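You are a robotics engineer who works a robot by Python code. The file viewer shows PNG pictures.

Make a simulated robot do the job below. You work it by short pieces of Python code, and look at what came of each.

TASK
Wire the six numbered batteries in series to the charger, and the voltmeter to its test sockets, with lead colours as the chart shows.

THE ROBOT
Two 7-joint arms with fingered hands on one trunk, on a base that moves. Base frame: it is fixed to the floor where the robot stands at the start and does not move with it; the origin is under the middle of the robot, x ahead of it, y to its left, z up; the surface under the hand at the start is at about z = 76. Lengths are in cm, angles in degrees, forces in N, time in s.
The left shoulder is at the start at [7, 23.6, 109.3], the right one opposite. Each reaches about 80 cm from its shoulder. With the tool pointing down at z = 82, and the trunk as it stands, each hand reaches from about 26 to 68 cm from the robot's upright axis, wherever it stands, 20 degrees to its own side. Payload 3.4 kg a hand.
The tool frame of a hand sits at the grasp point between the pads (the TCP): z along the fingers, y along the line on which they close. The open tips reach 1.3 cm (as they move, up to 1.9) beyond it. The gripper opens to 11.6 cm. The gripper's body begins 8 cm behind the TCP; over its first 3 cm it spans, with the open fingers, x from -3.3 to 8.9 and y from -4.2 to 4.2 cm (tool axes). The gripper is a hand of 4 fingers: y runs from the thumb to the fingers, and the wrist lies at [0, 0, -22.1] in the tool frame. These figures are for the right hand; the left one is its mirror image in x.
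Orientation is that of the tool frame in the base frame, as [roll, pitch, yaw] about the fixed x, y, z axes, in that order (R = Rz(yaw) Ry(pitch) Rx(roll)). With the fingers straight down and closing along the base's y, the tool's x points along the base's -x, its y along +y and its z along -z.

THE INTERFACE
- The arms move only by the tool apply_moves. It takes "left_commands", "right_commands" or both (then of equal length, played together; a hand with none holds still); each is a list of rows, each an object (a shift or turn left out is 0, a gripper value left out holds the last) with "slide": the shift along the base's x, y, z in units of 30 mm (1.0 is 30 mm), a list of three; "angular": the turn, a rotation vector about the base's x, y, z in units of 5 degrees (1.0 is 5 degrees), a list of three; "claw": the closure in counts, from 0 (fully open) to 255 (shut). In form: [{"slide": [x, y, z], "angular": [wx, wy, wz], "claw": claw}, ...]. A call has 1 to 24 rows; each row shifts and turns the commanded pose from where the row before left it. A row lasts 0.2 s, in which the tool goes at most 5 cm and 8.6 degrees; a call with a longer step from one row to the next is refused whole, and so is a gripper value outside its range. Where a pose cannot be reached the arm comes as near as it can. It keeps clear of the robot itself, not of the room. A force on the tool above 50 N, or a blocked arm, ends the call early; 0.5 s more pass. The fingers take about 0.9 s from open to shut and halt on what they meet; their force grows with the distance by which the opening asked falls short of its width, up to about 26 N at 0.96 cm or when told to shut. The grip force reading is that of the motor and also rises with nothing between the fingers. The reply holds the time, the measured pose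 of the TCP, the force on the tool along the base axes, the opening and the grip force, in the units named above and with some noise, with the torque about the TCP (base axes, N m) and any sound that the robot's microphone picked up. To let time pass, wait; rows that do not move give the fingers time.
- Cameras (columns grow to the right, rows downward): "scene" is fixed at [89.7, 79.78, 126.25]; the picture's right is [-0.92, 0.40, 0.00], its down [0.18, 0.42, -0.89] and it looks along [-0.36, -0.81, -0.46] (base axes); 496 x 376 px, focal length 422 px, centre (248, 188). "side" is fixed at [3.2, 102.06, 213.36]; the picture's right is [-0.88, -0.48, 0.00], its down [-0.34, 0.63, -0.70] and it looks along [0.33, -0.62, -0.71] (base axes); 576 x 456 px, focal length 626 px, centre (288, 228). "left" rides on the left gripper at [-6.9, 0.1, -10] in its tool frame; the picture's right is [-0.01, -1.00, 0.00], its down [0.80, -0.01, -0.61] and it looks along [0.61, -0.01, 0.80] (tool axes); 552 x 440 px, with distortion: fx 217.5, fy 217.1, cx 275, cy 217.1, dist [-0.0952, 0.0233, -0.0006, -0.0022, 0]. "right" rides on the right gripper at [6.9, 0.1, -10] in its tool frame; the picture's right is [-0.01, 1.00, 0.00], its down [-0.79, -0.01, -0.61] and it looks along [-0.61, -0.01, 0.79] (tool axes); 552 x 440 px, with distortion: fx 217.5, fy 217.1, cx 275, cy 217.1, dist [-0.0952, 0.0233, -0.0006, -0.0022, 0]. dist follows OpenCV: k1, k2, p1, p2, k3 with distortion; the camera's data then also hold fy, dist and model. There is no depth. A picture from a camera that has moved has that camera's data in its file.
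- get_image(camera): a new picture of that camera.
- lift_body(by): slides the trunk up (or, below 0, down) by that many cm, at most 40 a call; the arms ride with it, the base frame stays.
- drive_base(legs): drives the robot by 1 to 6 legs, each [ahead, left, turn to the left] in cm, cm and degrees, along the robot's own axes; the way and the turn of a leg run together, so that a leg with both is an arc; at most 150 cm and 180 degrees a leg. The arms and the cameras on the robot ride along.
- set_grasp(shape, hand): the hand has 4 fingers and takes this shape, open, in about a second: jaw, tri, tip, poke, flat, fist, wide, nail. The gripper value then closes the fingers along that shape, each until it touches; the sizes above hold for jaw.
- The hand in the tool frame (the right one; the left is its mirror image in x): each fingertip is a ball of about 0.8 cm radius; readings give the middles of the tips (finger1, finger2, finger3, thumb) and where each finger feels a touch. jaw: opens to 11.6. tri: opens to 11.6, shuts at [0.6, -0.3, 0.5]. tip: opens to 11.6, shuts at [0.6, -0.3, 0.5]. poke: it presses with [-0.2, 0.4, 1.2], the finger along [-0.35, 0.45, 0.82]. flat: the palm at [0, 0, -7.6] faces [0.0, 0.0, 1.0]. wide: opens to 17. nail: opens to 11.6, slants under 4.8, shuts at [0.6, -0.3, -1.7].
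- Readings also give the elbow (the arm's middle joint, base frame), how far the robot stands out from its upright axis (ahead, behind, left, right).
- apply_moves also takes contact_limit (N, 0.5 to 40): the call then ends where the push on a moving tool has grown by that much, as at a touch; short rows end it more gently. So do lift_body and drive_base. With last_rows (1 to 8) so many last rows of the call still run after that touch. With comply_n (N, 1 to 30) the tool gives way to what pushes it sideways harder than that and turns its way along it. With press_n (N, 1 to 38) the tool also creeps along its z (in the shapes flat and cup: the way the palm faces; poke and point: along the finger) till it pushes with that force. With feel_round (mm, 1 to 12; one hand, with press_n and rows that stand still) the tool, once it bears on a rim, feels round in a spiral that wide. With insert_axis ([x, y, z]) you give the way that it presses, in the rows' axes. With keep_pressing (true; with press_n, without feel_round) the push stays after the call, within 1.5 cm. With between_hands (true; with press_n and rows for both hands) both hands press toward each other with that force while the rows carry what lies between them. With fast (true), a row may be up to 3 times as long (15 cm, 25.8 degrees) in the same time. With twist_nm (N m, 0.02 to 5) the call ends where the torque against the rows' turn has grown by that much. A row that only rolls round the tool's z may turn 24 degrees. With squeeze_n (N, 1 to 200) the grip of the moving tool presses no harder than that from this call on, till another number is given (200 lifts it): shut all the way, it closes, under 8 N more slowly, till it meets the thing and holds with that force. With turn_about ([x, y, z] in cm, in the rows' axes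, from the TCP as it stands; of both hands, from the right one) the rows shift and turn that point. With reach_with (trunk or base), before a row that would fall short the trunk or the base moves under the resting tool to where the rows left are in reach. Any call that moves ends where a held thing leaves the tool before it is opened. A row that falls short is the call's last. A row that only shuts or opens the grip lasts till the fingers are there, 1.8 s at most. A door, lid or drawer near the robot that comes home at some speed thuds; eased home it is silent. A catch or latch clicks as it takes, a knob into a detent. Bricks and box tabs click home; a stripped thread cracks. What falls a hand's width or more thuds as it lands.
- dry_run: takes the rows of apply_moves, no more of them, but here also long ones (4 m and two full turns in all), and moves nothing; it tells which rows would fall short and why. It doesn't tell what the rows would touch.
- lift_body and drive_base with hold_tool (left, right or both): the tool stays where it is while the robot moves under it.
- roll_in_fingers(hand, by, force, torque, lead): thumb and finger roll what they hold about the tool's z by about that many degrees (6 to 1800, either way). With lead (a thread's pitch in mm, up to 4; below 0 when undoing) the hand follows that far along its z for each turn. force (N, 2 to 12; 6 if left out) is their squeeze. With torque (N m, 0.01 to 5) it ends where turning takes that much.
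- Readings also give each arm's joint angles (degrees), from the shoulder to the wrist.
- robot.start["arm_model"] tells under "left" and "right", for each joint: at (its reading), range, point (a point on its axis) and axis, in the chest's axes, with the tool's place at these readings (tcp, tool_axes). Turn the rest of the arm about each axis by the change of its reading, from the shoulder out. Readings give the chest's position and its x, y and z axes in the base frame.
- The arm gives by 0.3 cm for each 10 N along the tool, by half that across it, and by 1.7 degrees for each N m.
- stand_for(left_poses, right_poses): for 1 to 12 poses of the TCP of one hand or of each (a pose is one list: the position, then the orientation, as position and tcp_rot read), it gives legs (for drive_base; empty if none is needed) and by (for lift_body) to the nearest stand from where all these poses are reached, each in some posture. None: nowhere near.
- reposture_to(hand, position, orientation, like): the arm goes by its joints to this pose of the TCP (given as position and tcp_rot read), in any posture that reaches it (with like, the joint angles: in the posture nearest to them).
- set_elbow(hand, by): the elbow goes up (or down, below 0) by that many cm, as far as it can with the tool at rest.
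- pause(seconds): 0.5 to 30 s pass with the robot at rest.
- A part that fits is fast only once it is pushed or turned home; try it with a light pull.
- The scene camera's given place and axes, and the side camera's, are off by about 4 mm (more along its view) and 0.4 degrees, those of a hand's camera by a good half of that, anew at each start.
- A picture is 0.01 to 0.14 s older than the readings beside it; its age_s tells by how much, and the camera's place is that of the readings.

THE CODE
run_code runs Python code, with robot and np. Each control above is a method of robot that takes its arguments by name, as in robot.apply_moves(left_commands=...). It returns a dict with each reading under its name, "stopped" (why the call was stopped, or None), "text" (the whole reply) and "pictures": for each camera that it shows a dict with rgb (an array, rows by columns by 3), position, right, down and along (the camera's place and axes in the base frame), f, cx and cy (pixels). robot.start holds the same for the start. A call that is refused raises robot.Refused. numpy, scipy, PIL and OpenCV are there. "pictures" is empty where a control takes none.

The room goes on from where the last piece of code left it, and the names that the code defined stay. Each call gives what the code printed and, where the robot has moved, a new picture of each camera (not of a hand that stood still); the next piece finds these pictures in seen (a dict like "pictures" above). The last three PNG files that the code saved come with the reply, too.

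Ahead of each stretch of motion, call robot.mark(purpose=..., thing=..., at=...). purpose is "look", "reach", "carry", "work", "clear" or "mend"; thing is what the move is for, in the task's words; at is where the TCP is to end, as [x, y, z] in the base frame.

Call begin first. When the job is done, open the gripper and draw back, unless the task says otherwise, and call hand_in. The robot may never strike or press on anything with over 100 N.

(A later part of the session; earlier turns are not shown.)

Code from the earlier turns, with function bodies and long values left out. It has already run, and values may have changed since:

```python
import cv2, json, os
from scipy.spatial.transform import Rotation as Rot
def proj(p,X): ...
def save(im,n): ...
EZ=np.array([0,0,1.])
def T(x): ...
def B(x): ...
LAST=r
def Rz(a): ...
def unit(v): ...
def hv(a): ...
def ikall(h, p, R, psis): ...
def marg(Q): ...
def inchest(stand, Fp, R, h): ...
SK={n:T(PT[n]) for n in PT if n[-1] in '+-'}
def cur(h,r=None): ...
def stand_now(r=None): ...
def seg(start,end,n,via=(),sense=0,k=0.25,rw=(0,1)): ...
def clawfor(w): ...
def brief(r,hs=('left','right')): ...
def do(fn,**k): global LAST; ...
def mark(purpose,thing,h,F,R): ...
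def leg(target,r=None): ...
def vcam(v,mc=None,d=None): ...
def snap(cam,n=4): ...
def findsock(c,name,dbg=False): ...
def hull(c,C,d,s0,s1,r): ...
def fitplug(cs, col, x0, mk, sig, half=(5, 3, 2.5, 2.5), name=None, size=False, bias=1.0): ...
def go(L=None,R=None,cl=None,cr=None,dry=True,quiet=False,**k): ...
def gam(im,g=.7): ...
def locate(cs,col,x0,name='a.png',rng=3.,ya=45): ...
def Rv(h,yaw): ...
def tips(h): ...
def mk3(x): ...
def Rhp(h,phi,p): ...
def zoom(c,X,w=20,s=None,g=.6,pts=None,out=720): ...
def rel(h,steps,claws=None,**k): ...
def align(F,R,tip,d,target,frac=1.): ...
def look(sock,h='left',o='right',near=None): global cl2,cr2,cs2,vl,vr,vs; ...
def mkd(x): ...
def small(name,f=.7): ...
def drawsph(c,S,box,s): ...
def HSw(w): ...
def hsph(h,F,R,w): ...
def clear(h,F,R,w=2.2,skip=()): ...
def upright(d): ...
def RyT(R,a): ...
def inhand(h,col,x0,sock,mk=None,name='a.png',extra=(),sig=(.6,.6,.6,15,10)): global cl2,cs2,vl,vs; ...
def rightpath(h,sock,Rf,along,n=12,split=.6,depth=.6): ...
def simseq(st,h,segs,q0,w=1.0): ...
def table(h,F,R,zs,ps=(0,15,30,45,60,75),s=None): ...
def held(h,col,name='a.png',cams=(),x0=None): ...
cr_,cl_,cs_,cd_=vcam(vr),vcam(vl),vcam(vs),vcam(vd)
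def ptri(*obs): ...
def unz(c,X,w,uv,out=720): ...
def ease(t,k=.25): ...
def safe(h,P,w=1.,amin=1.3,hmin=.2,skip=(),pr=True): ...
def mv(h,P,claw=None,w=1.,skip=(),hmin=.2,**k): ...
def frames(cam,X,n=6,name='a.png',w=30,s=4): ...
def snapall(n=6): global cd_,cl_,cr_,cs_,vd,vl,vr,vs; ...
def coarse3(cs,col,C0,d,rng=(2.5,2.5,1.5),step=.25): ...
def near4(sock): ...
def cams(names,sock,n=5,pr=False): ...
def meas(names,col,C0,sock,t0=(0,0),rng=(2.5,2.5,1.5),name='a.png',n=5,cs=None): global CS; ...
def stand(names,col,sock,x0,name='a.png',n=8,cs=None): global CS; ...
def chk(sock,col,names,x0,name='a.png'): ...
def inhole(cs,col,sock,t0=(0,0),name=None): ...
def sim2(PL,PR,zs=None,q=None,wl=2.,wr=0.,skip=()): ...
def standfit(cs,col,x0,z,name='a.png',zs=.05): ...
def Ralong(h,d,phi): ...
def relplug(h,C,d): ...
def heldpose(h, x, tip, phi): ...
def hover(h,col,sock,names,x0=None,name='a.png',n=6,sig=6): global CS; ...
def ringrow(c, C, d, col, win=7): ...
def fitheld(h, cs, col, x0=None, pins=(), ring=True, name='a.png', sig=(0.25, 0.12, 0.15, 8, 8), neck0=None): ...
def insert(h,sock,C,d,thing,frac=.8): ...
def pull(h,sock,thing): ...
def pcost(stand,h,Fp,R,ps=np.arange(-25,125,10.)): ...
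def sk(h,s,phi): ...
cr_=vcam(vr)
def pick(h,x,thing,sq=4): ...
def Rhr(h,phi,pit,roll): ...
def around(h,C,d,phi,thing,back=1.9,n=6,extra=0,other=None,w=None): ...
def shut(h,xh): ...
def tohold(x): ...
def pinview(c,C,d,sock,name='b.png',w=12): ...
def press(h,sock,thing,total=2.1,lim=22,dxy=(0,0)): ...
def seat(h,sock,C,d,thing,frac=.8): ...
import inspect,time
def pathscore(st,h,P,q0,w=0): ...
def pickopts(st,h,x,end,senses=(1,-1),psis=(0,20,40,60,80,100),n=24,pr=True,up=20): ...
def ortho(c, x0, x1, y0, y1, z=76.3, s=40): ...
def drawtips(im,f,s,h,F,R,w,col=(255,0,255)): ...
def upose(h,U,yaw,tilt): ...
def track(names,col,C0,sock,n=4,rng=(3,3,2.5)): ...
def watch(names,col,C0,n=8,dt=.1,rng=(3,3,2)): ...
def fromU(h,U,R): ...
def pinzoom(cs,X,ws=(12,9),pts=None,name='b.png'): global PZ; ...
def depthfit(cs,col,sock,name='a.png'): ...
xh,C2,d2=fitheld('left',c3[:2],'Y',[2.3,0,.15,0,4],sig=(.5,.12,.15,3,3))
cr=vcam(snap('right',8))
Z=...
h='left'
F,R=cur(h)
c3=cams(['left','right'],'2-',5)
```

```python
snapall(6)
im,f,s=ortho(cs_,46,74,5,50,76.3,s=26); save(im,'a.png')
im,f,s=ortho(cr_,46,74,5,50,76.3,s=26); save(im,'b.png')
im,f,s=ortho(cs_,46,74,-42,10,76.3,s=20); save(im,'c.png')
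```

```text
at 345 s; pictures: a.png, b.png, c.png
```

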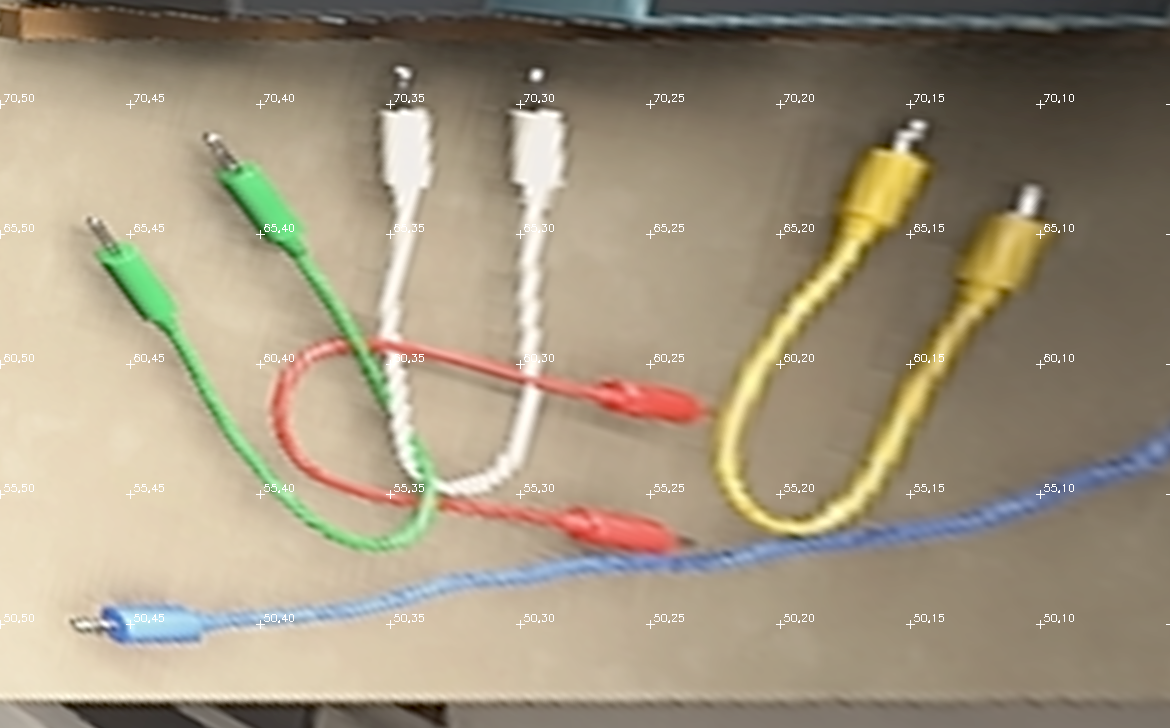

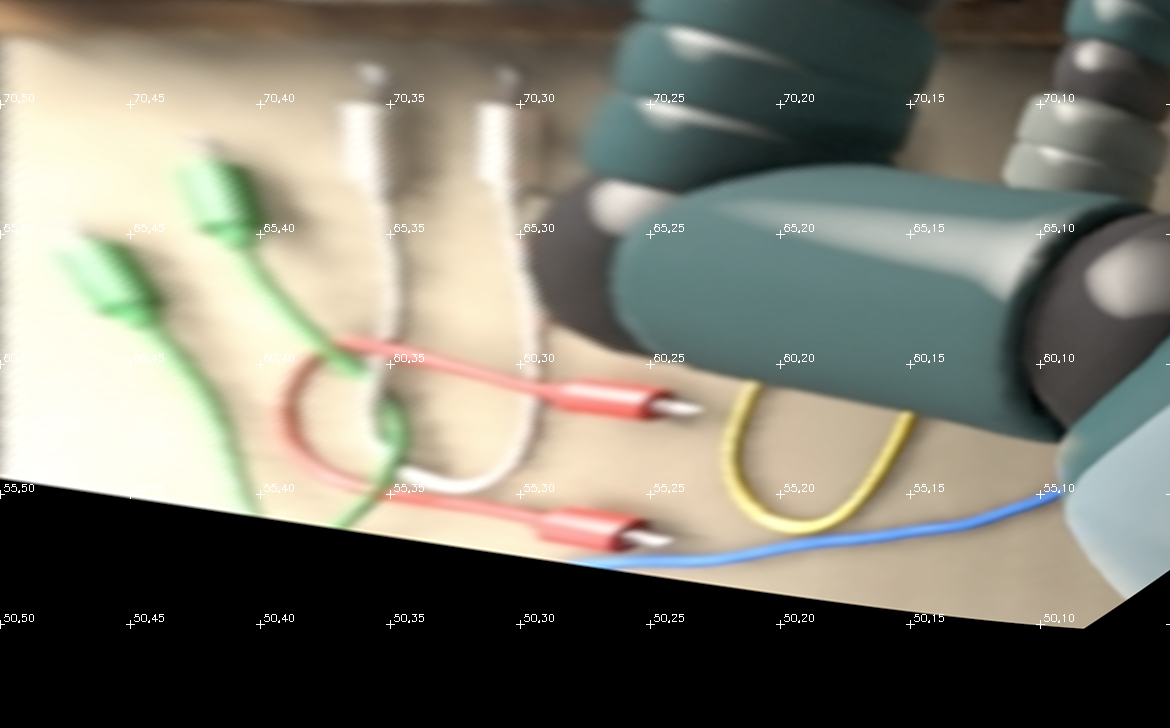

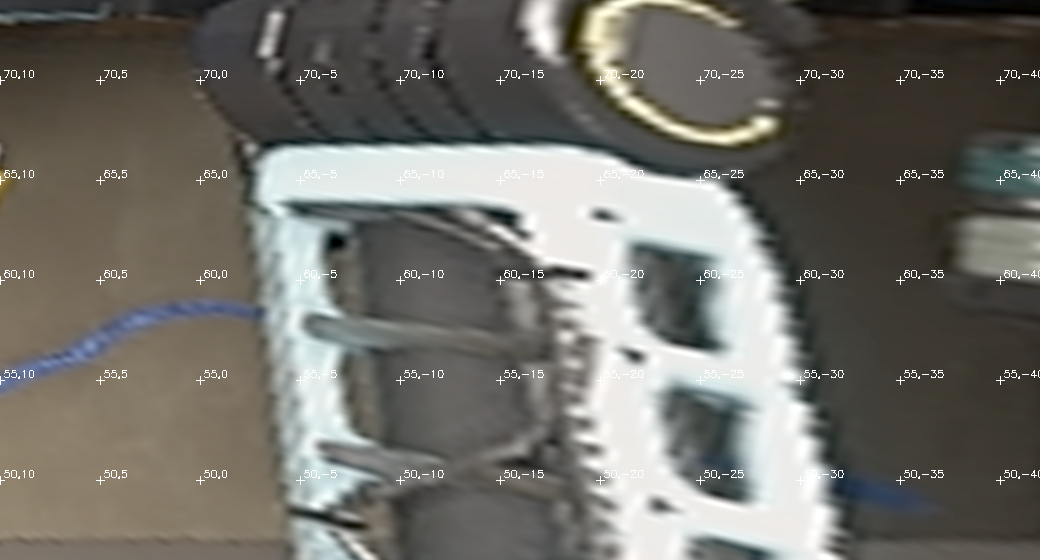

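```python
def UP(h,x,tilt=22,al=4.4): return upose(h,np.r_[np.array(x[:2])-al*hv(x[2])[:2],77.0],x[2],tilt)
def S_(h,s,phi,p=4,dz=3.5,off=(0,0)): return (SK[s]+[off[0],off[1],dz],Rhp(h,phi,p))
Lh=lambda x,y,z=102:(np.array([x,y,z],float),Rhr('left',-45,24,-12))
jobs={'red':[('left',UP('left',[58.8,25.6,-97.5])),('left',Lh(84,21)),('right',S_('right','1+',32)),('right',S_('right','1+',32,4,5.3,(-2,0))),('left',S_('left','O+',-45)),('left',S_('left','O+',-45,20,4))],
'white':[('left',UP('left',[68.5,35,1.5])),('left',Lh(84,39.5,103)),('right',S_('right','T+',10)),('right',S_('right','T+',10,4,5.3,(-2,0))),('left',S_('left','V+',-35,6)),('left',S_('left','V+',-35,20,4))],
'green':[('left',UP('left',[63.3,45.2,37])),('left',Lh(79,39.5,103)),('right',S_('right','T-',28)),('left',S_('left','V-',-35,6)),('left',S_('left','V-',-35,20,4))],
'y1':[('left',UP('left',[64.2,12.2,-26.6])),('left',Lh(79,10.5)),('right',S_('right','2+',25)),('left',S_('left','1-',-40)),('left',S_('left','1-',-40,20,4))],
'blue':[('left',UP('left',[50.3,45.4,92])),('right',UP('right',[49.6,-33.9,-88])),('left',S_('left','O-',-10)),('right',S_('right','6-',5)),('right',S_('right','6-',5,20,4))]}
def legclear(s):
    p=Rz(-s[2])@np.array([49-s[0],48-s[1],0]); return np.hypot(max(abs(p[0])-26,0),max(abs(p[1])-25,0))-2.5
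t0=time.time(); res=[]
for x in(20,24,28):
  for y in(10,16,22,28):
    for a in(-5,5,15,25):
      if legclear([x,y,a])<1.5: continue
      for z in(114,120,127):
        s=np.array([x,y,a,z],float); sc={k:min(pcost(s,h,*p) for h,p in v) for k,v in jobs.items()}
        res.append((min(sc[k] for k in('red','white','green','y1')),s,sc))
res.sort(key=lambda r:-r[0]); print(time.time()-t0)
for r in res[:16]: print(r[1],'leg %.1f'%legclear(r[1]),{k:int(v) for k,v in r[2].items()})
```

```text
1.8995800018310547
[ 24.  16.  15. 120.] leg 3.9 {'red': 37, 'white': 24, 'green': 33, 'y1': 26, 'blue': 20}
[ 20.  16.  15. 114.] leg 7.8 {'red': 33, 'white': 24, 'green': 28, 'y1': 23, 'blue': 15}
[ 20.  22.   5. 114.] leg 2.7 {'red': 42, 'white': 22, 'green': 25, 'y1': 25, 'blue': 22}
[ 20.  22.   5. 120.] leg 2.7 {'red': 36, 'white': 19, 'green': 34, 'y1': 23, 'blue': 27}
[ 28.  10.  25. 120.] leg 6.6 {'red': 30, 'white': 20, 'green': 30, 'y1': 19, 'blue': 5}
[ 28.  16.  25. 120.] leg 4.1 {'red': 25, 'white': 31, 'green': 35, 'y1': 18, 'blue': 6}
[ 24.  16.  15. 114.] leg 3.9 {'red': 30, 'white': 25, 'green': 27, 'y1': 16, 'blue': 11}
[ 24.  22.  15. 114.] leg 2.4 {'red': 27, 'white': 30, 'green': 28, 'y1': 16, 'blue': 21}
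[ 24.  22.  15. 120.] leg 2.4 {'red': 32, 'white': 32, 'green': 36, 'y1': 14, 'blue': 24}
[ 24.  16.   5. 114.] leg 2.5 {'red': 30, 'white': 13, 'green': 18, 'y1': 23, 'blue': 11}
[ 24.  10.  15. 114.] leg 7.0 {'red': 31, 'white': 13, 'green': 25, 'y1': 18, 'blue': 3}
[ 20.  22.  15. 114.] leg 6.2 {'red': 26, 'white': 28, 'green': 27, 'y1': 13, 'blue': 24}
[ 28.  10.  15. 114.] leg 5.0 {'red': 28, 'white': 15, 'green': 20, 'y1': 12, 'blue': 0}
[ 20.  16.  15. 120.] leg 7.8 {'red': 17, 'white': 12, 'green': 35, 'y1': 23, 'blue': 24}
[ 20.  28.   5. 114.] leg 2.1 {'red': 33, 'white': 26, 'green': 25, 'y1': 12, 'blue': 20}
[ 24.  10.  25. 114.] leg 10.2 {'red': 26, 'white': 16, 'green': 31, 'y1': 12, 'blue': 3}
at 345 s; pictures: none, as the robot has not moved
```

```python
res=[]
for x in(21,23,25,27,29):
  for y in(12,15,18,21):
    for a in(8,12,16,20,25):
      if legclear([x,y,a])<3: continue
      for z in(117,120,123,127.4):
        s=np.array([x,y,a,z],float); sc={k:min(pcost(s,h,*p) for h,p in v) for k,v in jobs.items()}
        res.append((min(sc.values()),s,sc))
res.sort(key=lambda r:-r[0])
for r in res[:8]+[r for r in res if r[1][3]>125][:4]: print(r[1],'leg %.1f'%legclear(r[1]),{k:int(v) for k,v in r[2].items()})
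h='left'; F,R=cur(h); st=stand_now()
Fg,Rg=UP(h,[58.8,25.6,-97.5],tilt=10); pg=(Fg+[0,0,6],Rg)
w1=(F-6*R[:,2]+[0,0,2.5],R)
Pa=[(F-[0,0,.25],R)]*2+seg((F-[0,0,.25],R),w1,4,via=[F-3*R[:,2]],k=.5)
Pb=seg(w1,pg,20,via=[np.array([70,20,98.]),pg[0]+[0,0,8]],k=.2,sense=1)
simseq(st,h,[('out',Pa),('flip',Pb)],LAST['left_joint angles'],w=2.2)
```

```text
[ 23.  18.  12. 120.] leg 3.2 {'red': 38, 'white': 23, 'green': 34, 'y1': 25, 'blue': 24}
[ 21.  18.  12. 117.] leg 5.1 {'red': 36, 'white': 23, 'green': 32, 'y1': 25, 'blue': 22}
[ 21.  18.  12. 120.] leg 5.1 {'red': 29, 'white': 22, 'green': 35, 'y1': 24, 'blue': 26}
[ 23.  18.  16. 120.] leg 4.8 {'red': 31, 'white': 26, 'green': 35, 'y1': 21, 'blue': 24}
[ 23.  18.  12. 123.] leg 3.2 {'red': 30, 'white': 20, 'green': 36, 'y1': 24, 'blue': 29}
[ 21.  18.  16. 117.] leg 6.7 {'red': 29, 'white': 27, 'green': 33, 'y1': 20, 'blue': 21}
[ 23.  15.  16. 120.] leg 5.6 {'red': 31, 'white': 22, 'green': 35, 'y1': 27, 'blue': 20}
[ 23.  18.  12. 117.] leg 3.2 {'red': 38, 'white': 24, 'green': 30, 'y1': 25, 'blue': 19}
[ 23.   18.   12.  127.4] leg 3.2 {'red': 13, 'white': 8, 'green': 33, 'y1': 20, 'blue': 30}
[ 27.   15.   20.  127.4] leg 3.5 {'red': 17, 'white': 5, 'green': 36, 'y1': 21, 'blue': 13}
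[ 29.   15.   25.  127.4] leg 3.6 {'red': 16, 'white': 3, 'green': 37, 'y1': 17, 'blue': 5}
[ 25.   15.   16.  127.4] leg 3.7 {'red': 15, 'white': 3, 'green': 31, 'y1': 23, 'blue': 20}
   out q [  0  20  -6  86 111 -39  -5] psi 15..22 m 34 j 7 arm {} hand {'2-': 0.7, 'chart': 1.9, 'charger': 1.7, 'boxes': 1.6}
   flip q [ -66  126    3  118   72  -16 -116] psi 23..136 m 0 j 16 arm {} hand {}
at 345 s; pictures: none, as the robot has not moved
```

```python
ST2=np.array([23,17.5,13,120.5])
def pickopts2(st,h,g,end,senses=(1,-1),psis=(0,20,40,60,80,100),n=24,up=20):
    Fg,Rg=g; o=ikall(h,*inchest(st,Fg,Rg,h),np.array(psis,float))
    if o is None: print('  out of reach'); return
    seen_=set()
    for s in senses:
        P=[(Fg,Rg)]+seg((Fg,Rg),end,n,via=[Fg+[0,0,up]],sense=s,k=.05)
        tot=int(sum(np.degrees(np.linalg.norm(Rot.from_matrix(a[1].T@b[1]).as_rotvec())) for a,b in zip(P,P[1:])))
        if tot in seen_: continue
        seen_.add(tot)
        for i,ps in enumerate(psis):
            for b in (0,1):
                q=o[0][i,b]
                if marg(q)<3: continue
                r=pathscore(st,h,P,q)
                if r is None or r['j']>20 or r['m']<2: continue
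                print('   sense',s,'turn',tot,'psi',ps,'b',b,np.round(q).astype(int),'m0 %d m %d j %d ca %.1f'%(marg(q),r['m'],r['j'],r['ca']),'->',np.round(r['q']).astype(int),r['psi'])
Rh_=lambda x,y,z=102:(np.array([x,y,z],float),Rhr('right',42,24,12))
for nm,x,eL,eR in(('red',[58.8,25.6,-97.5],Lh(84,21),Rh_(84,20)),('white',[68.5,35,1.5],Lh(84,39.5),Rh_(84,38)),('green',[63.3,45.2,37],Lh(79,39.5),Rh_(79,38)),('y1',[64.2,12.2,-26.6],Lh(79,10.5),Rh_(79,9.5))):
    for h,e in(('left',eL),('right',eR)):
        print(nm,h); pickopts2(ST2,h,UP(h,x,tilt=15),e,psis=(10,40,70,100))
```

```text
red left
   sense 1 turn 155 psi 40 b 0 [  19   14  -46   94 -143   91   27] m0 21 m 21 j 6 ca 15.1 -> [  56   12  -59   81 -131   37  -99] 63.0
   sense 1 turn 155 psi 70 b 0 [  40   26  -73   94 -123   76   41] m0 39 m 31 j 5 ca 17.7 -> [  77   18  -88   81 -128   22  -75] 94.0
   sense 1 turn 155 psi 100 b 0 [  66   27 -104   94 -105   56   50] m0 43 m 26 j 5 ca 18.4 -> [  89   17 -105   81 -138   14  -50] 112.0
   sense 1 turn 155 psi 100 b 1 [  66   27 -104   94   75  -56 -130] m0 41 m 2 j 10 ca 18.4 -> [ 103   11 -124   81   -6   -9 -164] 133.0
   sense -1 turn 224 psi 40 b 1 [  19   14  -46   94   37  -91 -153] m0 18 m 4 j 10 ca 15.1 -> [ 33 -17 -18  81  28 -59  45] 7.0
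   sense -1 turn 224 psi 70 b 1 [  40   26  -73   94   57  -76 -139] m0 32 m 5 j 10 ca 15.4 -> [ 33 -17 -18  81  28 -59  45] 7.0
   sense -1 turn 224 psi 100 b 1 [  66   27 -104   94   75  -56 -130] m0 41 m 24 j 11 ca 18.4 -> [ 44   2 -41  81  42 -47  66] 40.0
red right
   sense 1 turn 87 psi 40 b 1 [  29   -8  -56   70   16 -108   75] m0 7 m 4 j 6 ca 14.4 -> [ 30  29 -32 109  22 -52  97] 43.0
   sense 1 turn 87 psi 70 b 0 [  46   -1  -78   70 -136  100  -91] m0 15 m 6 j 6 ca 15.4 -> [  42   40  -48  109 -157   47  -66] 61.0
   sense 1 turn 87 psi 70 b 1 [  46   -1  -78   70   44 -100   89] m0 15 m 11 j 6 ca 15.4 -> [ 42  40 -48 109  23 -47 114] 61.0
   sense 1 turn 87 psi 100 b 0 [  64   -1 -102   70 -110   86  -82] m0 21 m 3 j 6 ca 15.6 -> [  67   50  -79  109 -160   40  -41] 85.0
   sense 1 turn 87 psi 100 b 1 [  64   -1 -102   70   70  -86   98] m0 21 m 21 j 6 ca 15.6 -> [ 71  50 -84 109  19 -39 142] 88.0
white left
   sense 1 turn 234 psi 70 b 0 [  41   27  -72   93 -145   75  141] m0 19 m 19 j 16 ca 17.7 -> [  66   40  -71   82  -81   28 -133] 76.0
   sense 1 turn 234 psi 100 b 0 [  66   28 -104   93 -129   61  157] m0 14 m 14 j 18 ca 18.0 -> [  77   41  -86   82  -67   20 -139] 88.0
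   sense -1 turn 143 psi 10 b 1 [  7  -4 -24  93  -4 -87 -78] m0 19 m 5 j 5 ca 14.5 -> [ 38 -17  15  82  33 -80  19] -22.0
   sense -1 turn 143 psi 40 b 1 [ 20  15 -45  93  17 -84 -58] m0 30 m 5 j 4 ca 15.1 -> [ 38 -17  15  82  33 -80  19] -22.0
   sense -1 turn 143 psi 70 b 1 [ 41  27 -72  93  35 -75 -39] m0 39 m 32 j 5 ca 17.7 -> [ 38  11 -15  82  60 -62  38] 19.0
   sense -1 turn 143 psi 100 b 1 [  66   28 -104   93   51  -61  -23] m0 43 m 32 j 5 ca 18.0 -> [ 59  37 -60  82  91 -33  48] 67.0
white right
   sense 1 turn 147 psi 40 b 1 [ 32 -12 -55  63   6 -85 -24] m0 11 m 5 j 5 ca 14.3 -> [ 33 -17 -24  81  -7 -51  83] 13.0
   sense 1 turn 147 psi 70 b 1 [ 47  -5 -78  63  30 -80 -10] m0 17 m 13 j 6 ca 15.1 -> [ 37 -10 -32  81  -3 -52  93] 25.0
   sense 1 turn 147 psi 100 b 1 [  64   -5 -102   63   54  -71    1] m0 17 m 17 j 7 ca 15.3 -> [ 54   7 -59  81   8 -51 121] 61.0
   sense -1 turn 229 psi 40 b 1 [ 32 -12 -55  63   6 -85 -24] m0 11 m 4 j 10 ca 15.6 -> [ 109    2 -132   81   23  -35 -166] 147.0
   sense -1 turn 229 psi 70 b 1 [ 47  -5 -78  63  30 -80 -10] m0 17 m 5 j 8 ca 15.1 -> [ 109    2 -132   81   23  -35 -166] 147.0
   sense -1 turn 229 psi 100 b 1 [  64   -5 -102   63   54  -71    1] m0 17 m 7 j 7 ca 15.3 -> [ 110    1 -134   81   23  -34 -164] 149.0
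green left
   sense -1 turn 118 psi 10 b 1 [  0   3 -17 103  -7 -91 -49] m0 23 m 5 j 4 ca 14.7 -> [ 28 -17  13  97  35 -85  23] -21.0
   sense -1 turn 118 psi 40 b 1 [ 12  24 -37 103  13 -90 -27] m0 24 m 9 j 3 ca 15.5 -> [ 27 -13   9  97  38 -83  26] -16.0
   sense -1 turn 118 psi 70 b 1 [ 35  40 -67 103  32 -82  -7] m0 33 m 21 j 3 ca 17.9 -> [ 33  27 -25  97  67 -54  49] 36.0
   sense -1 turn 118 psi 100 b 0 [  67   41 -106  103 -133   67 -169] m0 3 m 4 j 5 ca 20.3 -> [  65   49  -73   97  -89   24 -122] 79.0
   sense -1 turn 118 psi 100 b 1 [  67   41 -106  103   47  -67   11] m0 40 m 21 j 4 ca 20.0 -> [ 60  48 -67  97  88 -27  58] 75.0
green right
   sense 1 turn 174 psi 70 b 1 [ 48 -19 -80  49  33 -70 -43] m0 4 m 4 j 9 ca 15.2 -> [ 27 -13 -33  92 -10 -57  92] 20.0
   sense 1 turn 174 psi 100 b 1 [  61  -19 -103   49   57  -62  -34] m0 3 m 3 j 10 ca 18.1 -> [ 43   4 -52  92  -1 -59 116] 50.0
   sense -1 turn 199 psi 70 b 0 [  48  -19  -80   49 -147   70  137] m0 4 m 4 j 6 ca 18.0 -> [ 107    6 -125   92 -158   46   10] 140.0
   sense -1 turn 199 psi 70 b 1 [ 48 -19 -80  49  33 -70 -43] m0 4 m 4 j 6 ca 18.0 -> [ 111    4 -128   92   22  -45 -166] 145.0
   sense -1 turn 199 psi 100 b 0 [  61  -19 -103   49 -123   62  146] m0 3 m 3 j 6 ca 18.1 -> [ 113    2 -131   92 -157   44   18] 149.0
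   sense -1 turn 199 psi 100 b 1 [  61  -19 -103   49   57  -62  -34] m0 3 m 3 j 6 ca 18.1 -> [ 113    2 -131   92   23  -44 -162] 149.0
y1 left
   sense 1 turn 210 psi 10 b 1 [  7 -20 -43  79 -11 -82 -85] m0 3 m 4 j 11 ca 15.5 -> [ 107   -3 -124   85    8  -23 -166] 144.0
   sense 1 turn 210 psi 40 b 1 [ 23  -8 -62  79  11 -83 -67] m0 15 m 4 j 10 ca 15.1 -> [ 107   -3 -124   85    8  -23 -166] 144.0
   sense 1 turn 210 psi 70 b 0 [  42   -2  -83   79 -148   76  130] m0 15 m 4 j 10 ca 17.4 -> [  94    3 -110   85 -160   26  -17] 124.0
   sense 1 turn 210 psi 70 b 1 [ 42  -2 -83  79  32 -76 -50] m0 21 m 5 j 7 ca 17.4 -> [ 107   -3 -124   85    8  -23 -166] 144.0
   sense 1 turn 210 psi 100 b 0 [  62   -3 -105   79 -129   64  145] m0 19 m 3 j 16 ca 18.9 -> [  95    3 -111   85 -160   26  -16] 125.0
   sense 1 turn 210 psi 100 b 1 [  62   -3 -105   79   51  -64  -35] m0 19 m 13 j 7 ca 18.9 -> [ 110   -5 -128   85    4  -22 -158] 149.0
   sense -1 turn 164 psi 10 b 1 [  7 -20 -43  79 -11 -82 -85] m0 3 m 5 j 7 ca 15.5 -> [ 30 -17 -38  85  17 -53  67] 23.0
   sense -1 turn 164 psi 40 b 1 [ 23  -8 -62  79  11 -83 -67] m0 15 m 5 j 7 ca 15.1 -> [ 30 -17 -38  85  17 -53  67] 23.0
   sense -1 turn 164 psi 70 b 1 [ 42  -2 -83  79  32 -76 -50] m0 21 m 5 j 6 ca 15.7 -> [ 30 -17 -38  85  17 -53  67] 23.0
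   sense -1 turn 164 psi 100 b 1 [  62   -3 -105   79   51  -64  -35] m0 19 m 15 j 7 ca 18.2 -> [ 40  -7 -49  85  22 -49  82] 42.0
y1 right
   sense 1 turn 127 psi 10 b 1 [ -7   1 -27 110 -16 -96 -26] m0 18 m 5 j 4 ca 13.1 -> [  8 -17  14 127  24 -79  38] -22.0
   sense 1 turn 127 psi 40 b 1 [  8  22 -46 110   6 -98  -3] m0 16 m 5 j 3 ca 12.0 -> [  6  -6   9 127  28 -74  48] -10.0
   sense 1 turn 127 psi 70 b 0 [  33   35  -74  110 -153   92 -161] m0 11 m 5 j 4 ca 14.1 -> [  11   54  -19  127 -146   44  -77] 55.0
   sense 1 turn 127 psi 70 b 1 [ 33  35 -74 110  27 -92  19] m0 23 m 5 j 4 ca 17.0 -> [  6  42 -10 127  35 -50  89] 41.0
   sense 1 turn 127 psi 100 b 0 [  65   35 -108  110 -135   78 -142] m0 28 m 5 j 5 ca 11.4 -> [  50   74  -65  127 -158   33  -44] 82.0
   sense 1 turn 127 psi 100 b 1 [  65   35 -108  110   45  -78   38] m0 34 m 5 j 5 ca 11.3 -> [ 53  74 -68 127  21 -32 137] 83.0
at 345 s; pictures: none, as the robot has not moved
```

```python
def ride(p,s0,s1):
    Q=Rz(s1[2]-s0[2]); c0=np.array([s0[0],s0[1],s0[3]]); c1=np.array([s1[0],s1[1],s1[3]]); return Q@(p[0]-c0)+c1,Q@p[1]
st=stand_now(); print(st)
Fg,Rg=UP('right',[58.8,25.6,-97.5],tilt=8); pg=(Fg+[0,1,6.5],Rg)
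pR=ride(pg,ST2,st); print(pR[0])
F,R=cur('left'); pL=(np.array([78.5,13,98.]),Rhp('left',-56,10))
PL=[(F-[0,0,.3],R)]*2+seg((F-[0,0,.3],R),pL,12,via=[F-7*R[:,2]],k=.5)
PR=seg(cur('right'),pR,16,via=[np.array([64,-4,92.])],k=.25)
qL,qR=sim2(PL,PR,wl=2.2,wr=2.2,skip=('2-',)); print([clear('left',*p,2.2).get('2-') for p in PL])
for t in np.linspace(0,1,6):
    s=st+(ST2-st)*t; s[3]=st[3]; a=ride(pL,st,s); b=ride(pR,st,s)
    print(np.round(a[0]),clear('left',*a),np.round(b[0]),clear('right',*b))
print(ride(pL,st,ST2)[0],clear('left',*ride(pL,st,ST2)))
p1=UP('right',[58.8,25.6,-97.5],tilt=15); p2=Rh_(84,20); p3=fromU('right',SK['1+']+[0,0,8],Rhr('right',38,20,-5)); p4=S_('right','1+',35)
simseq(ST2,'right',[('down',seg(pg,p1,5)),('flip',seg(p1,p2,20,via=[p1[0]+[0,-8,22]],k=.05)),('lower',seg(p2,p3,10)),('press',seg(p3,p4,6))],qR)
a=ride(pL,st,ST2); p1=(np.array([78,31,92.5]),Rhp('left',-48,8)); p2=S_('left','O+',-48,4,5.3,(-2,0)); p3=S_('left','O+',-48)
simseq(ST2,'left',[('wait',seg(a,p1,10)),('grip',seg(p1,p2,5)),('press',seg(p2,p3,5))],qL)
print(leg(ST2[:3]))
```

```text
[ 24.82   2.12 -10.34 127.39]
[61.63 -3.16 90.92]
   left [ -7  34  -4 104 103 -37  18] psi 34 m 33 j 5 arm {} hand {'boxes': 1.6, 'charger': 1.7, 'chart': 1.9}
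   right [  24  -10  -47   84    8 -115   69] psi 29 m 0 j 11 arm {} hand {}
   between 5.4 (row 15)
[0.7, 0.7, 0.7, 0.9, 1.3, 2.3, None, None, None, None, None, None, None, None]
[78. 13. 98.] {} [62. -3. 91.] {}
[77. 20. 98.] {} [62.  3. 91.] {}
[75. 28. 98.] {} [61.  9. 91.] {}
[73. 35. 98.] {} [61. 15. 91.] {}
[71. 42. 98.] {} [60. 21. 91.] {}
[68. 49. 98.] {} [59. 27. 91.] {}
[67.98 48.75 91.11] {}
   down q [  31   -7  -59   70   20 -107   77] psi 36..44 m 1 j 6 arm {} hand {'table': 0.2}
   flip q [ 32  32 -36 109  23 -51 102] psi 44..59 m 4 j 9 arm {} hand {'table': 1.4}
   lower q [ 14  37 -31 100  28 -23 106] psi 47..48 m 34 j 3 arm {} hand {'2-': 2.9}
   press q [  6  24 -24  91  23  -2  91] psi 33..46 m 44 j 4 arm {} hand {'2-': 3.0, 'charger': 2.7, 'boxes': 1.2}
   wait q [ 21  15 -26  84  92 -40  20] psi 29..34 m 37 j 3 arm {} hand {}
   grip q [ 25   3 -25  69  95 -39   7] psi 21..28 m 25 j 4 arm {} hand {}
   press q [ 29  -1 -23  57  99 -41  -3] psi 18..21 m 21 j 3 arm {} hand {'charger': 1.2}
[-1.4756311206976187, 15.523393991736716, 23.33561173116296]
at 345 s; pictures: none, as the robot has not moved
```

```python
Fg,Rg=UP('right',[58.8,25.6,-97.5],tilt=0); pg=(Fg+[0,.5,6.],Rg)
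pR=ride(pg,ST2,st)
PR=seg(cur('right'),pR,15,via=[np.array([64,-4,91.])],k=.25)
qL,qR=sim2(PL,PR,wl=2.2,wr=2.2,skip=('2-',)); assert sim2.worst>1
mark('clear','yellow lead in 2-','left',*pL)
go(L=PL,R=PR,cl=clawfor(2.2))
snapall(5)
Z=[zoom(cl_,SK['2-']+[0,0,1.4],30,g=.6,pts=[SK['2-']+[0,0,z] for z in(0,2.8)])[0],zoom(cs_,SK['2-']+[-2,-4,1.4],36,g=.6,pts=[SK[s]+[0,0,z] for z in(0,2.8) for s in('2-','3-','3+','4-')])[0]]
save(np.hstack(Z),'b.png')
```

```text
left [ -7  34  -4 104 103 -37  18] psi 34 m 33 j 5 arm {} hand {'boxes': 1.6, 'charger': 1.7, 'chart': 1.9}
   right [  19   -6  -44   92    9 -110   67] psi 26 m 5 j 10 arm {} hand {}
   between 6.9 (row 14)
t 349.0 stopped: None stand [ 24.69   2.13 -10.34 127.23]
  left F [78.54 12.98 98.23] z [ 0.55 -0.82 -0.17] w 2.2 g 0.1 f [ 1.24  1.19 -0.1 ] q [ -6  36  -5 104 104 -35  19] el [ 38.7  39.5 105. ]
  right F [61.31 -3.56 89.96] z [-0. -0. -1.] w 2.18 g 0.2 f [-0.42  0.14  0.2 ] q [  18   -7  -44   93    8 -111   67] el [ 38.4 -19.1 102.4]
at 349 s; pictures: scene, right, left, side, b.png
```

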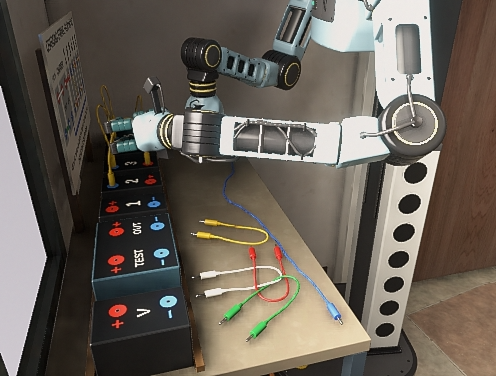

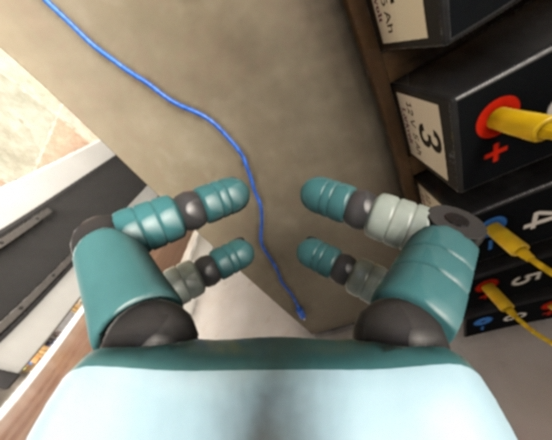

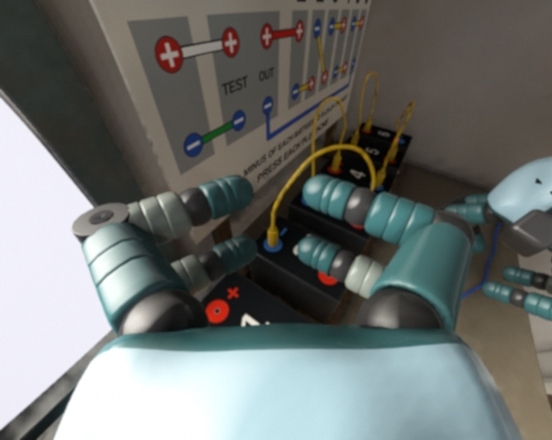

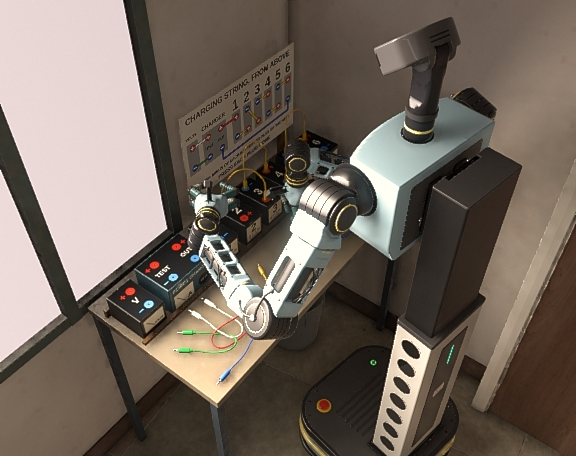

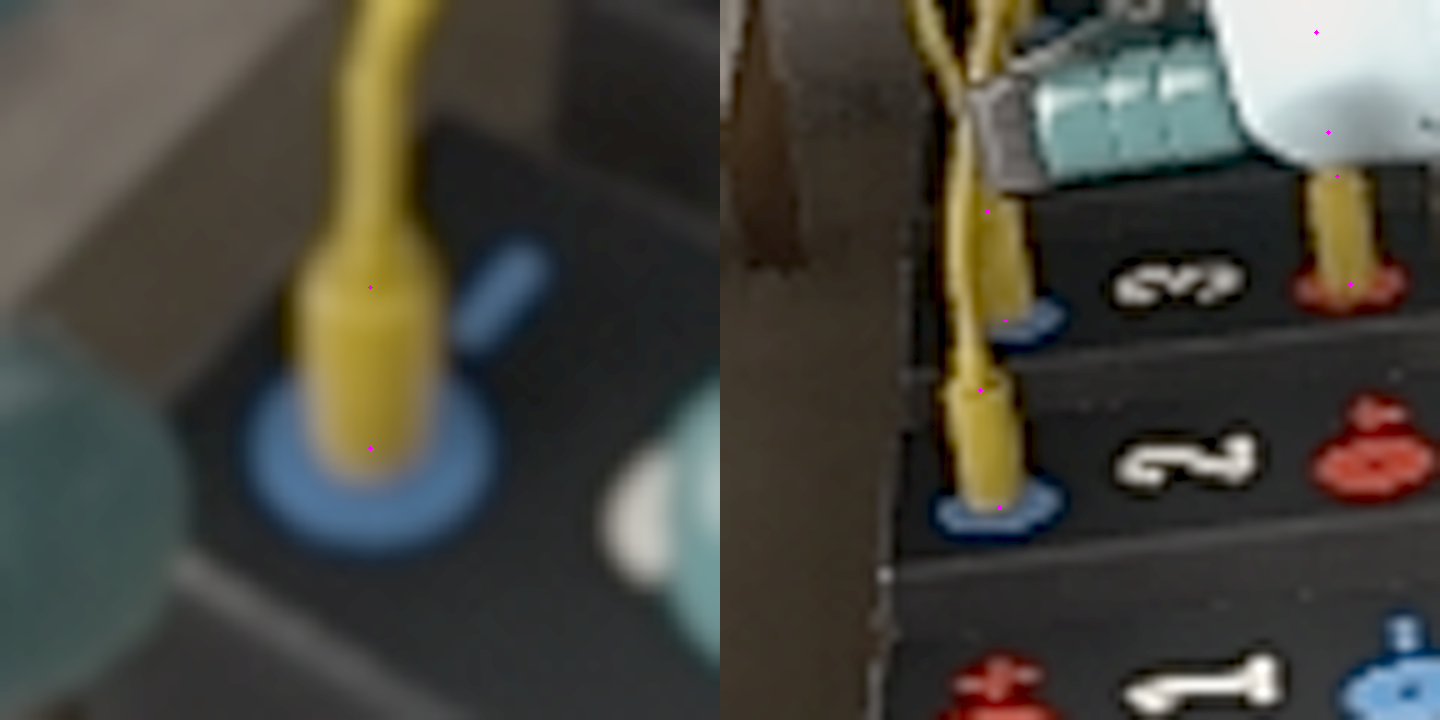

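```python
cd=vcam(snap('side',12)); cs=vcam(snap('scene',12)); cl=vcam(snap('left',8)); cr=vcam(snap('right',8))
def seatview(c,s,w,out=360,dep=1.6):
    im,(x0,y0,sc)=zoom(c,SK[s]+[0,0,1.4],w,g=.6,out=out); f=lambda Pq:np.round((Pq-[x0,y0]+.5)*sc-.5).astype(np.int32)
    C=SK[s]+[0,0,3-dep]
    cv2.polylines(im,[f(hull(c,C,-EZ,-1.4,1.4,.65))],True,(255,0,255),1); cv2.polylines(im,[f(hull(c,SK[s],-EZ,0,.001,1.3))],True,(0,255,0),1)
    cv2.putText(im,s,(5,20),0,.7,(255,255,255),2); return cv2.resize(im,(out,out))
r1=np.hstack([seatview(cd,s,12) for s in('2-','3-','4+','3+')])
r2=np.hstack([seatview(cl,'2-',24),seatview(cs,'2-',12),seatview(cr,'4-',45),seatview(cr,'5+',36)])
save(np.vstack([r1,r2]),'a.png')
```

```text
at 349 s; pictures: a.png
```

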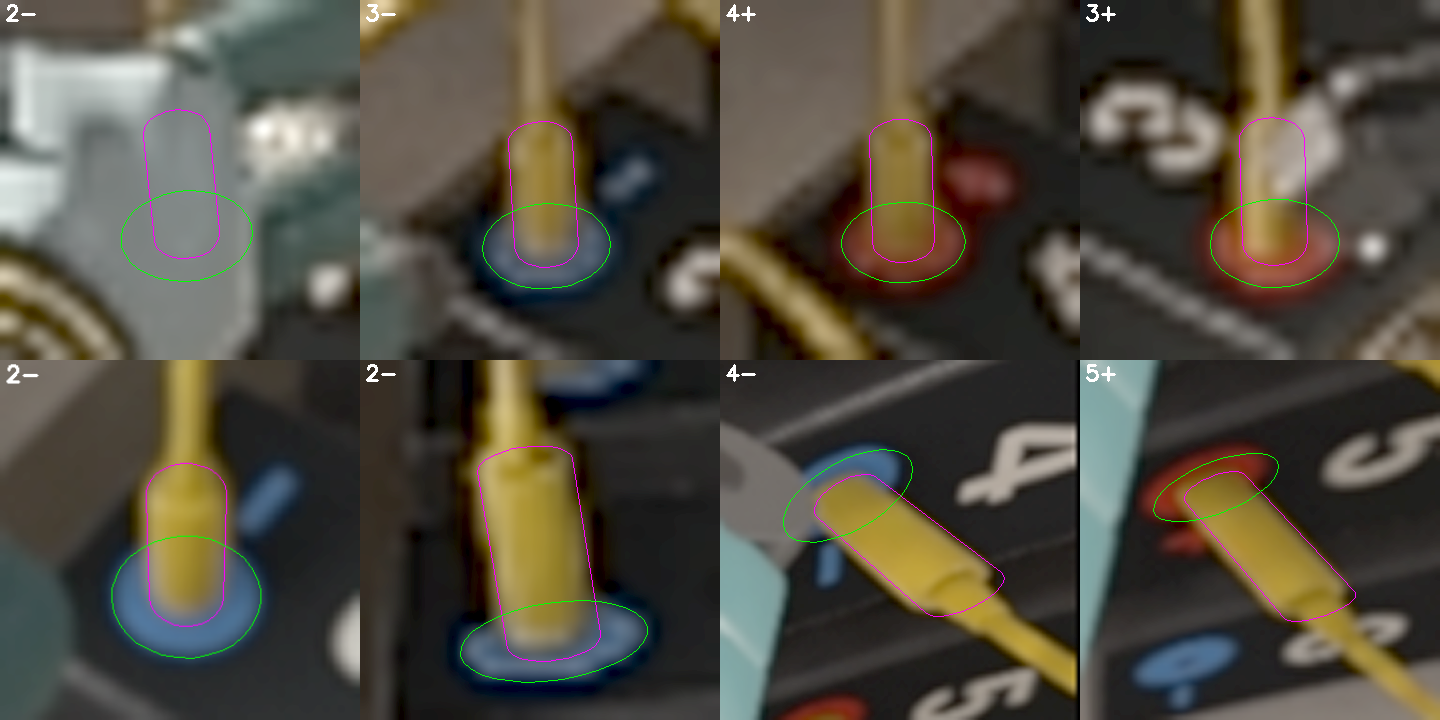

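```python
mark('reach','red lead','right',*pg)
r=do('drive_base',legs=[leg(ST2[:3])]); brief(r)
st=stand_now(); Fr=cur('right')[0]
if r['stopped'] is None and abs(st[2]-ST2[2])<4:
    r=do('lift_body',by=float(ST2[3]-st[3])); brief(r)
snapall(6); save(cv2.resize(gam(cr_['rgb'],.8),None,fx=2,fy=2,interpolation=cv2.INTER_CUBIC),'b.png')
```

```text
t 351.9 stopped: None stand [ 22.81  17.86  13.28 127.54]
  left F [67.84 49.23 98.27] z [ 0.83 -0.53 -0.18] w 2.2 g 0.0 f [-0.47 -0.27 -0.8 ] q [ -6  36  -5 104 104 -35  19] el [ 20.6  57.6 105.1]
  right F [58.76 27.21 90.12] z [-0. -0. -1.] w 2.18 g 0.0 f [0.55 0.38 0.  ] q [  22   -3  -48   93   15 -110   72] el [ 45.7   2.6 103.2]
t 353.5 stopped: None stand [ 22.84  17.72  13.28 120.47]
  left F [67.78 49.22 91.29] z [ 0.83 -0.53 -0.18] w 2.2 g 0.0 f [ 1.03  0.55 -0.8 ] q [ -6  36  -5 104 104 -35  19] el [20.7 57.9 97.9]
  right F [58.83 27.14 83.2 ] z [-0. -0. -1.] w 2.18 g 0.0 f [-0.48  0.54  0.1 ] q [  22   -3  -48   93   15 -110   72] el [45.6  2.7 96. ]
at 353 s; pictures: scene, right, left, side, b.png
```

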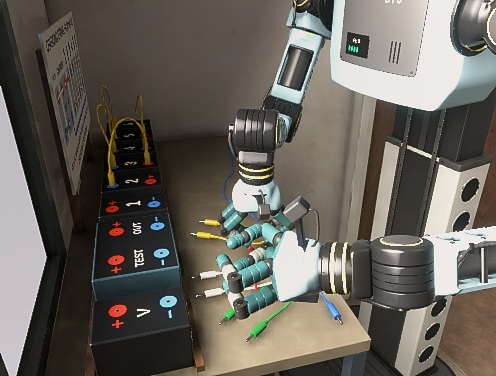

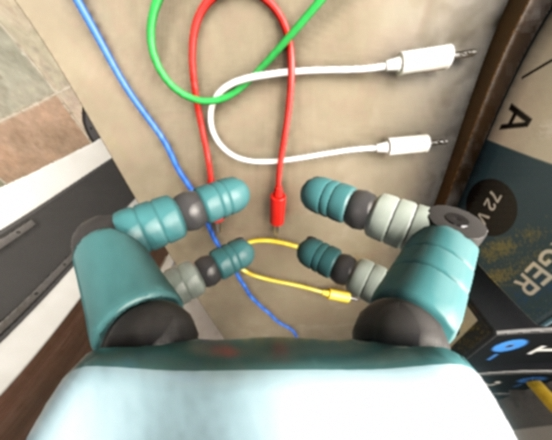

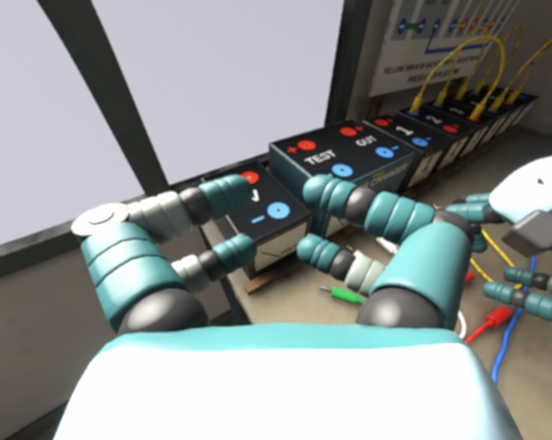

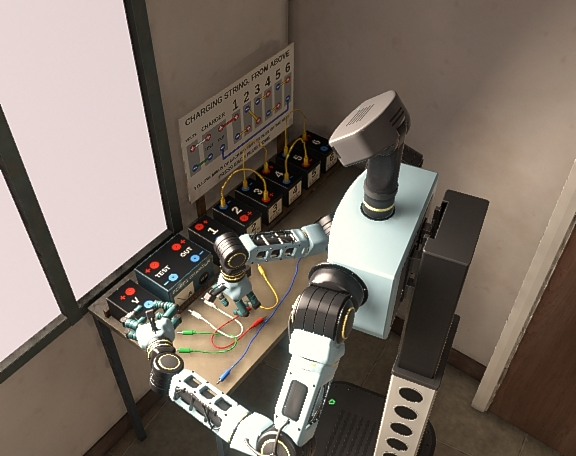

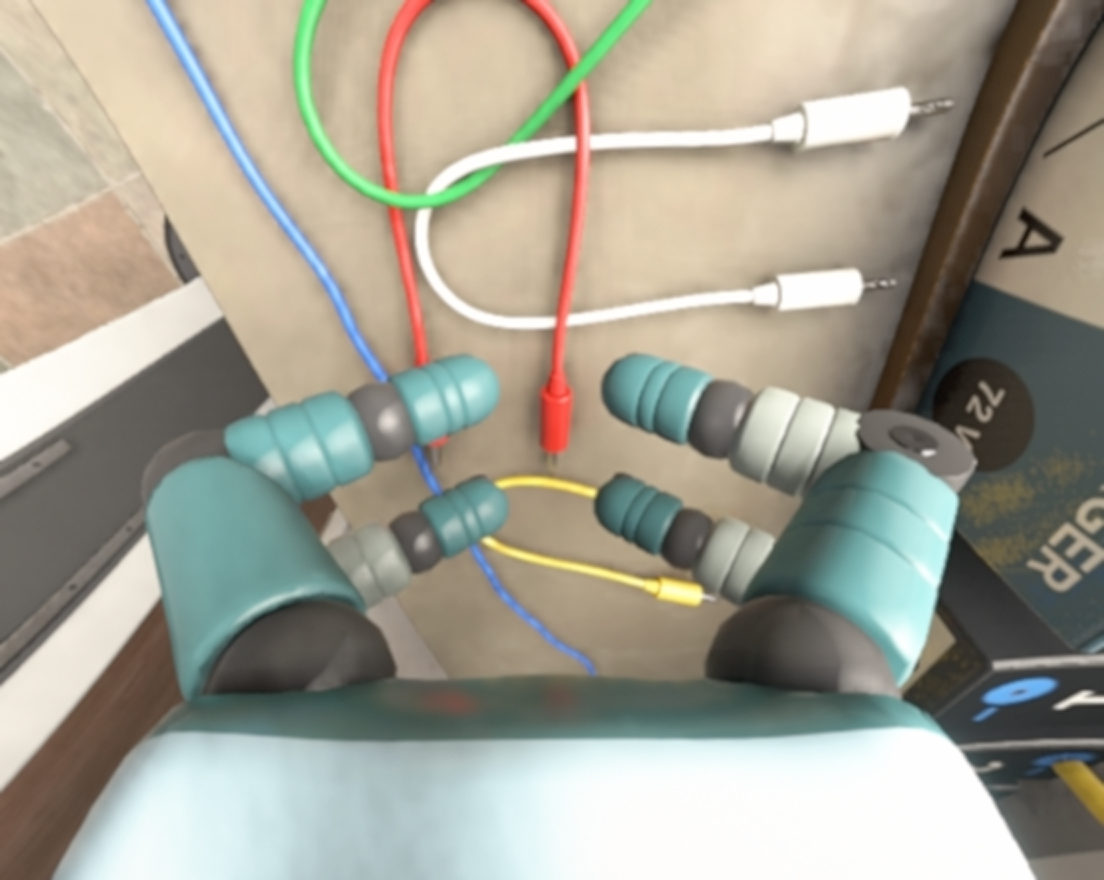

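```python
xr=locate([cr_],'R',[58.8,25.6,-97.5],name='b.png',rng=1,ya=15); small('b.png')
im,f,s=ortho(cr_,50,72,20,45,76.4,s=45)
for al,col in((3.1,(255,0,255)),(6.6,(0,255,255))):
    g=UP('right',xr,tilt=22 if al<4 else 10,al=al); drawtips(im,f,s,'right',*g,1.6,col)
save(im,'a.png')
print([np.round(findsock(cl_,n)-proj(cl_,B(SK[n]))[0],2) for n in('V-','T-','O-','T+','O+')])
```

```text
fit [ 58.87  25.65 -99.38] bias -0.59 n [84] rms 0.19 
[array([0.07, 0.4 ]), array([0.51, 0.24]), array([0.44, 0.39]), array([0.34, 0.31]), array([0.18, 0.26])]
at 353 s; pictures: b.png, a.png
```

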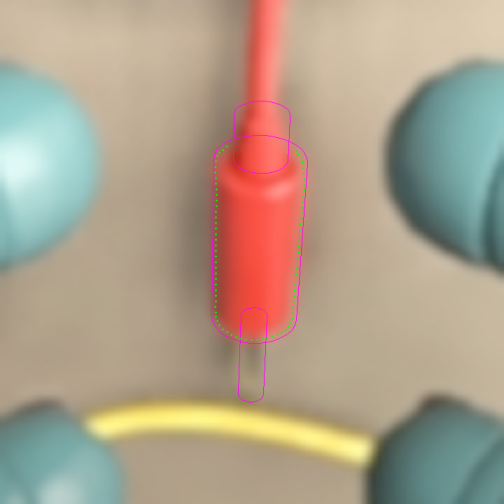

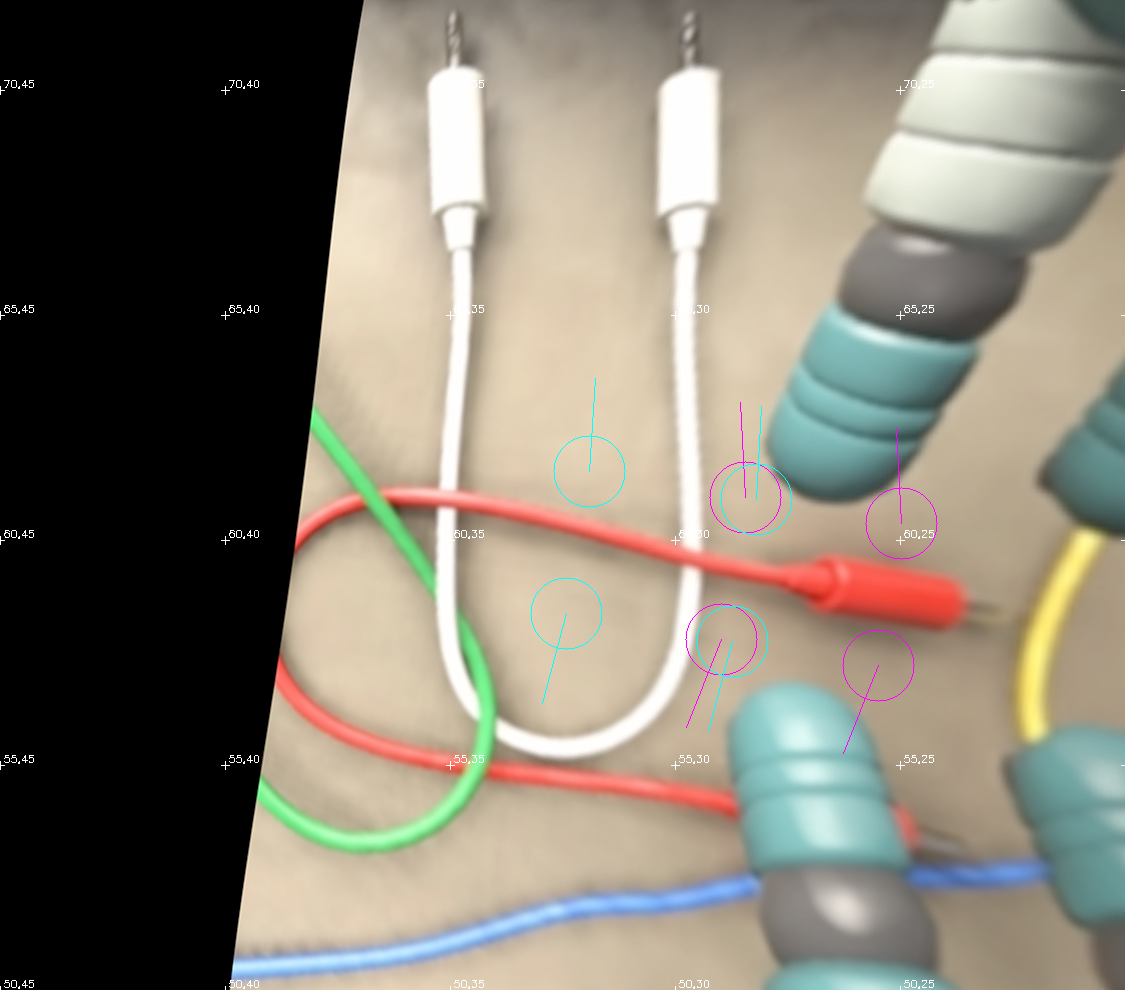

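```python
h='right'; th='red lead'
Fg=np.array([59.42,28.33,77.08]); Rg=Rv(h,-100)
P=seg(cur(h),(Fg,Rg),7,via=[Fg+[0,0,3],Fg+[0,0,1.5]],k=.4); sim2([cur('left')],P,wl=2.2,wr=1.6)
mark('reach',th,h,Fg,Rg); go(R=P,cr=clawfor(1.6))
c=vcam(snap(h,4)); im,f,s=ortho(c,54,66,22,37,76.4,s=45); drawtips(im,f,s,h,*cur(h),1.6); save(im,'a.png')
```

```text
left [ -6  36  -5 104 104 -36  18] psi 36 m 40 j 0 arm {} hand {}
   right [ 22  -5 -49  80  13 -98  73] psi 32 m 6 j 3 arm {} hand {'table': 0.2}
   between 6.5 (row 1)
t 355.3 stopped: None stand [ 22.83  17.73  13.28 120.47]
  right F [59.32 28.16 76.99] z [-0.  0. -1.] w 1.56 g 0.0 f [ 0.2  -0.68  2.7 ] q [ 21  -5 -48  80  13 -98  72] el [44.9  3.4 95.9]
    right_touch : [None, [-1.92, 1.34, -0.84], [-1.9, -1.49, -0.81], [1.41, -1.41, -0.86]]
at 355 s; pictures: scene, right, side, a.png
```

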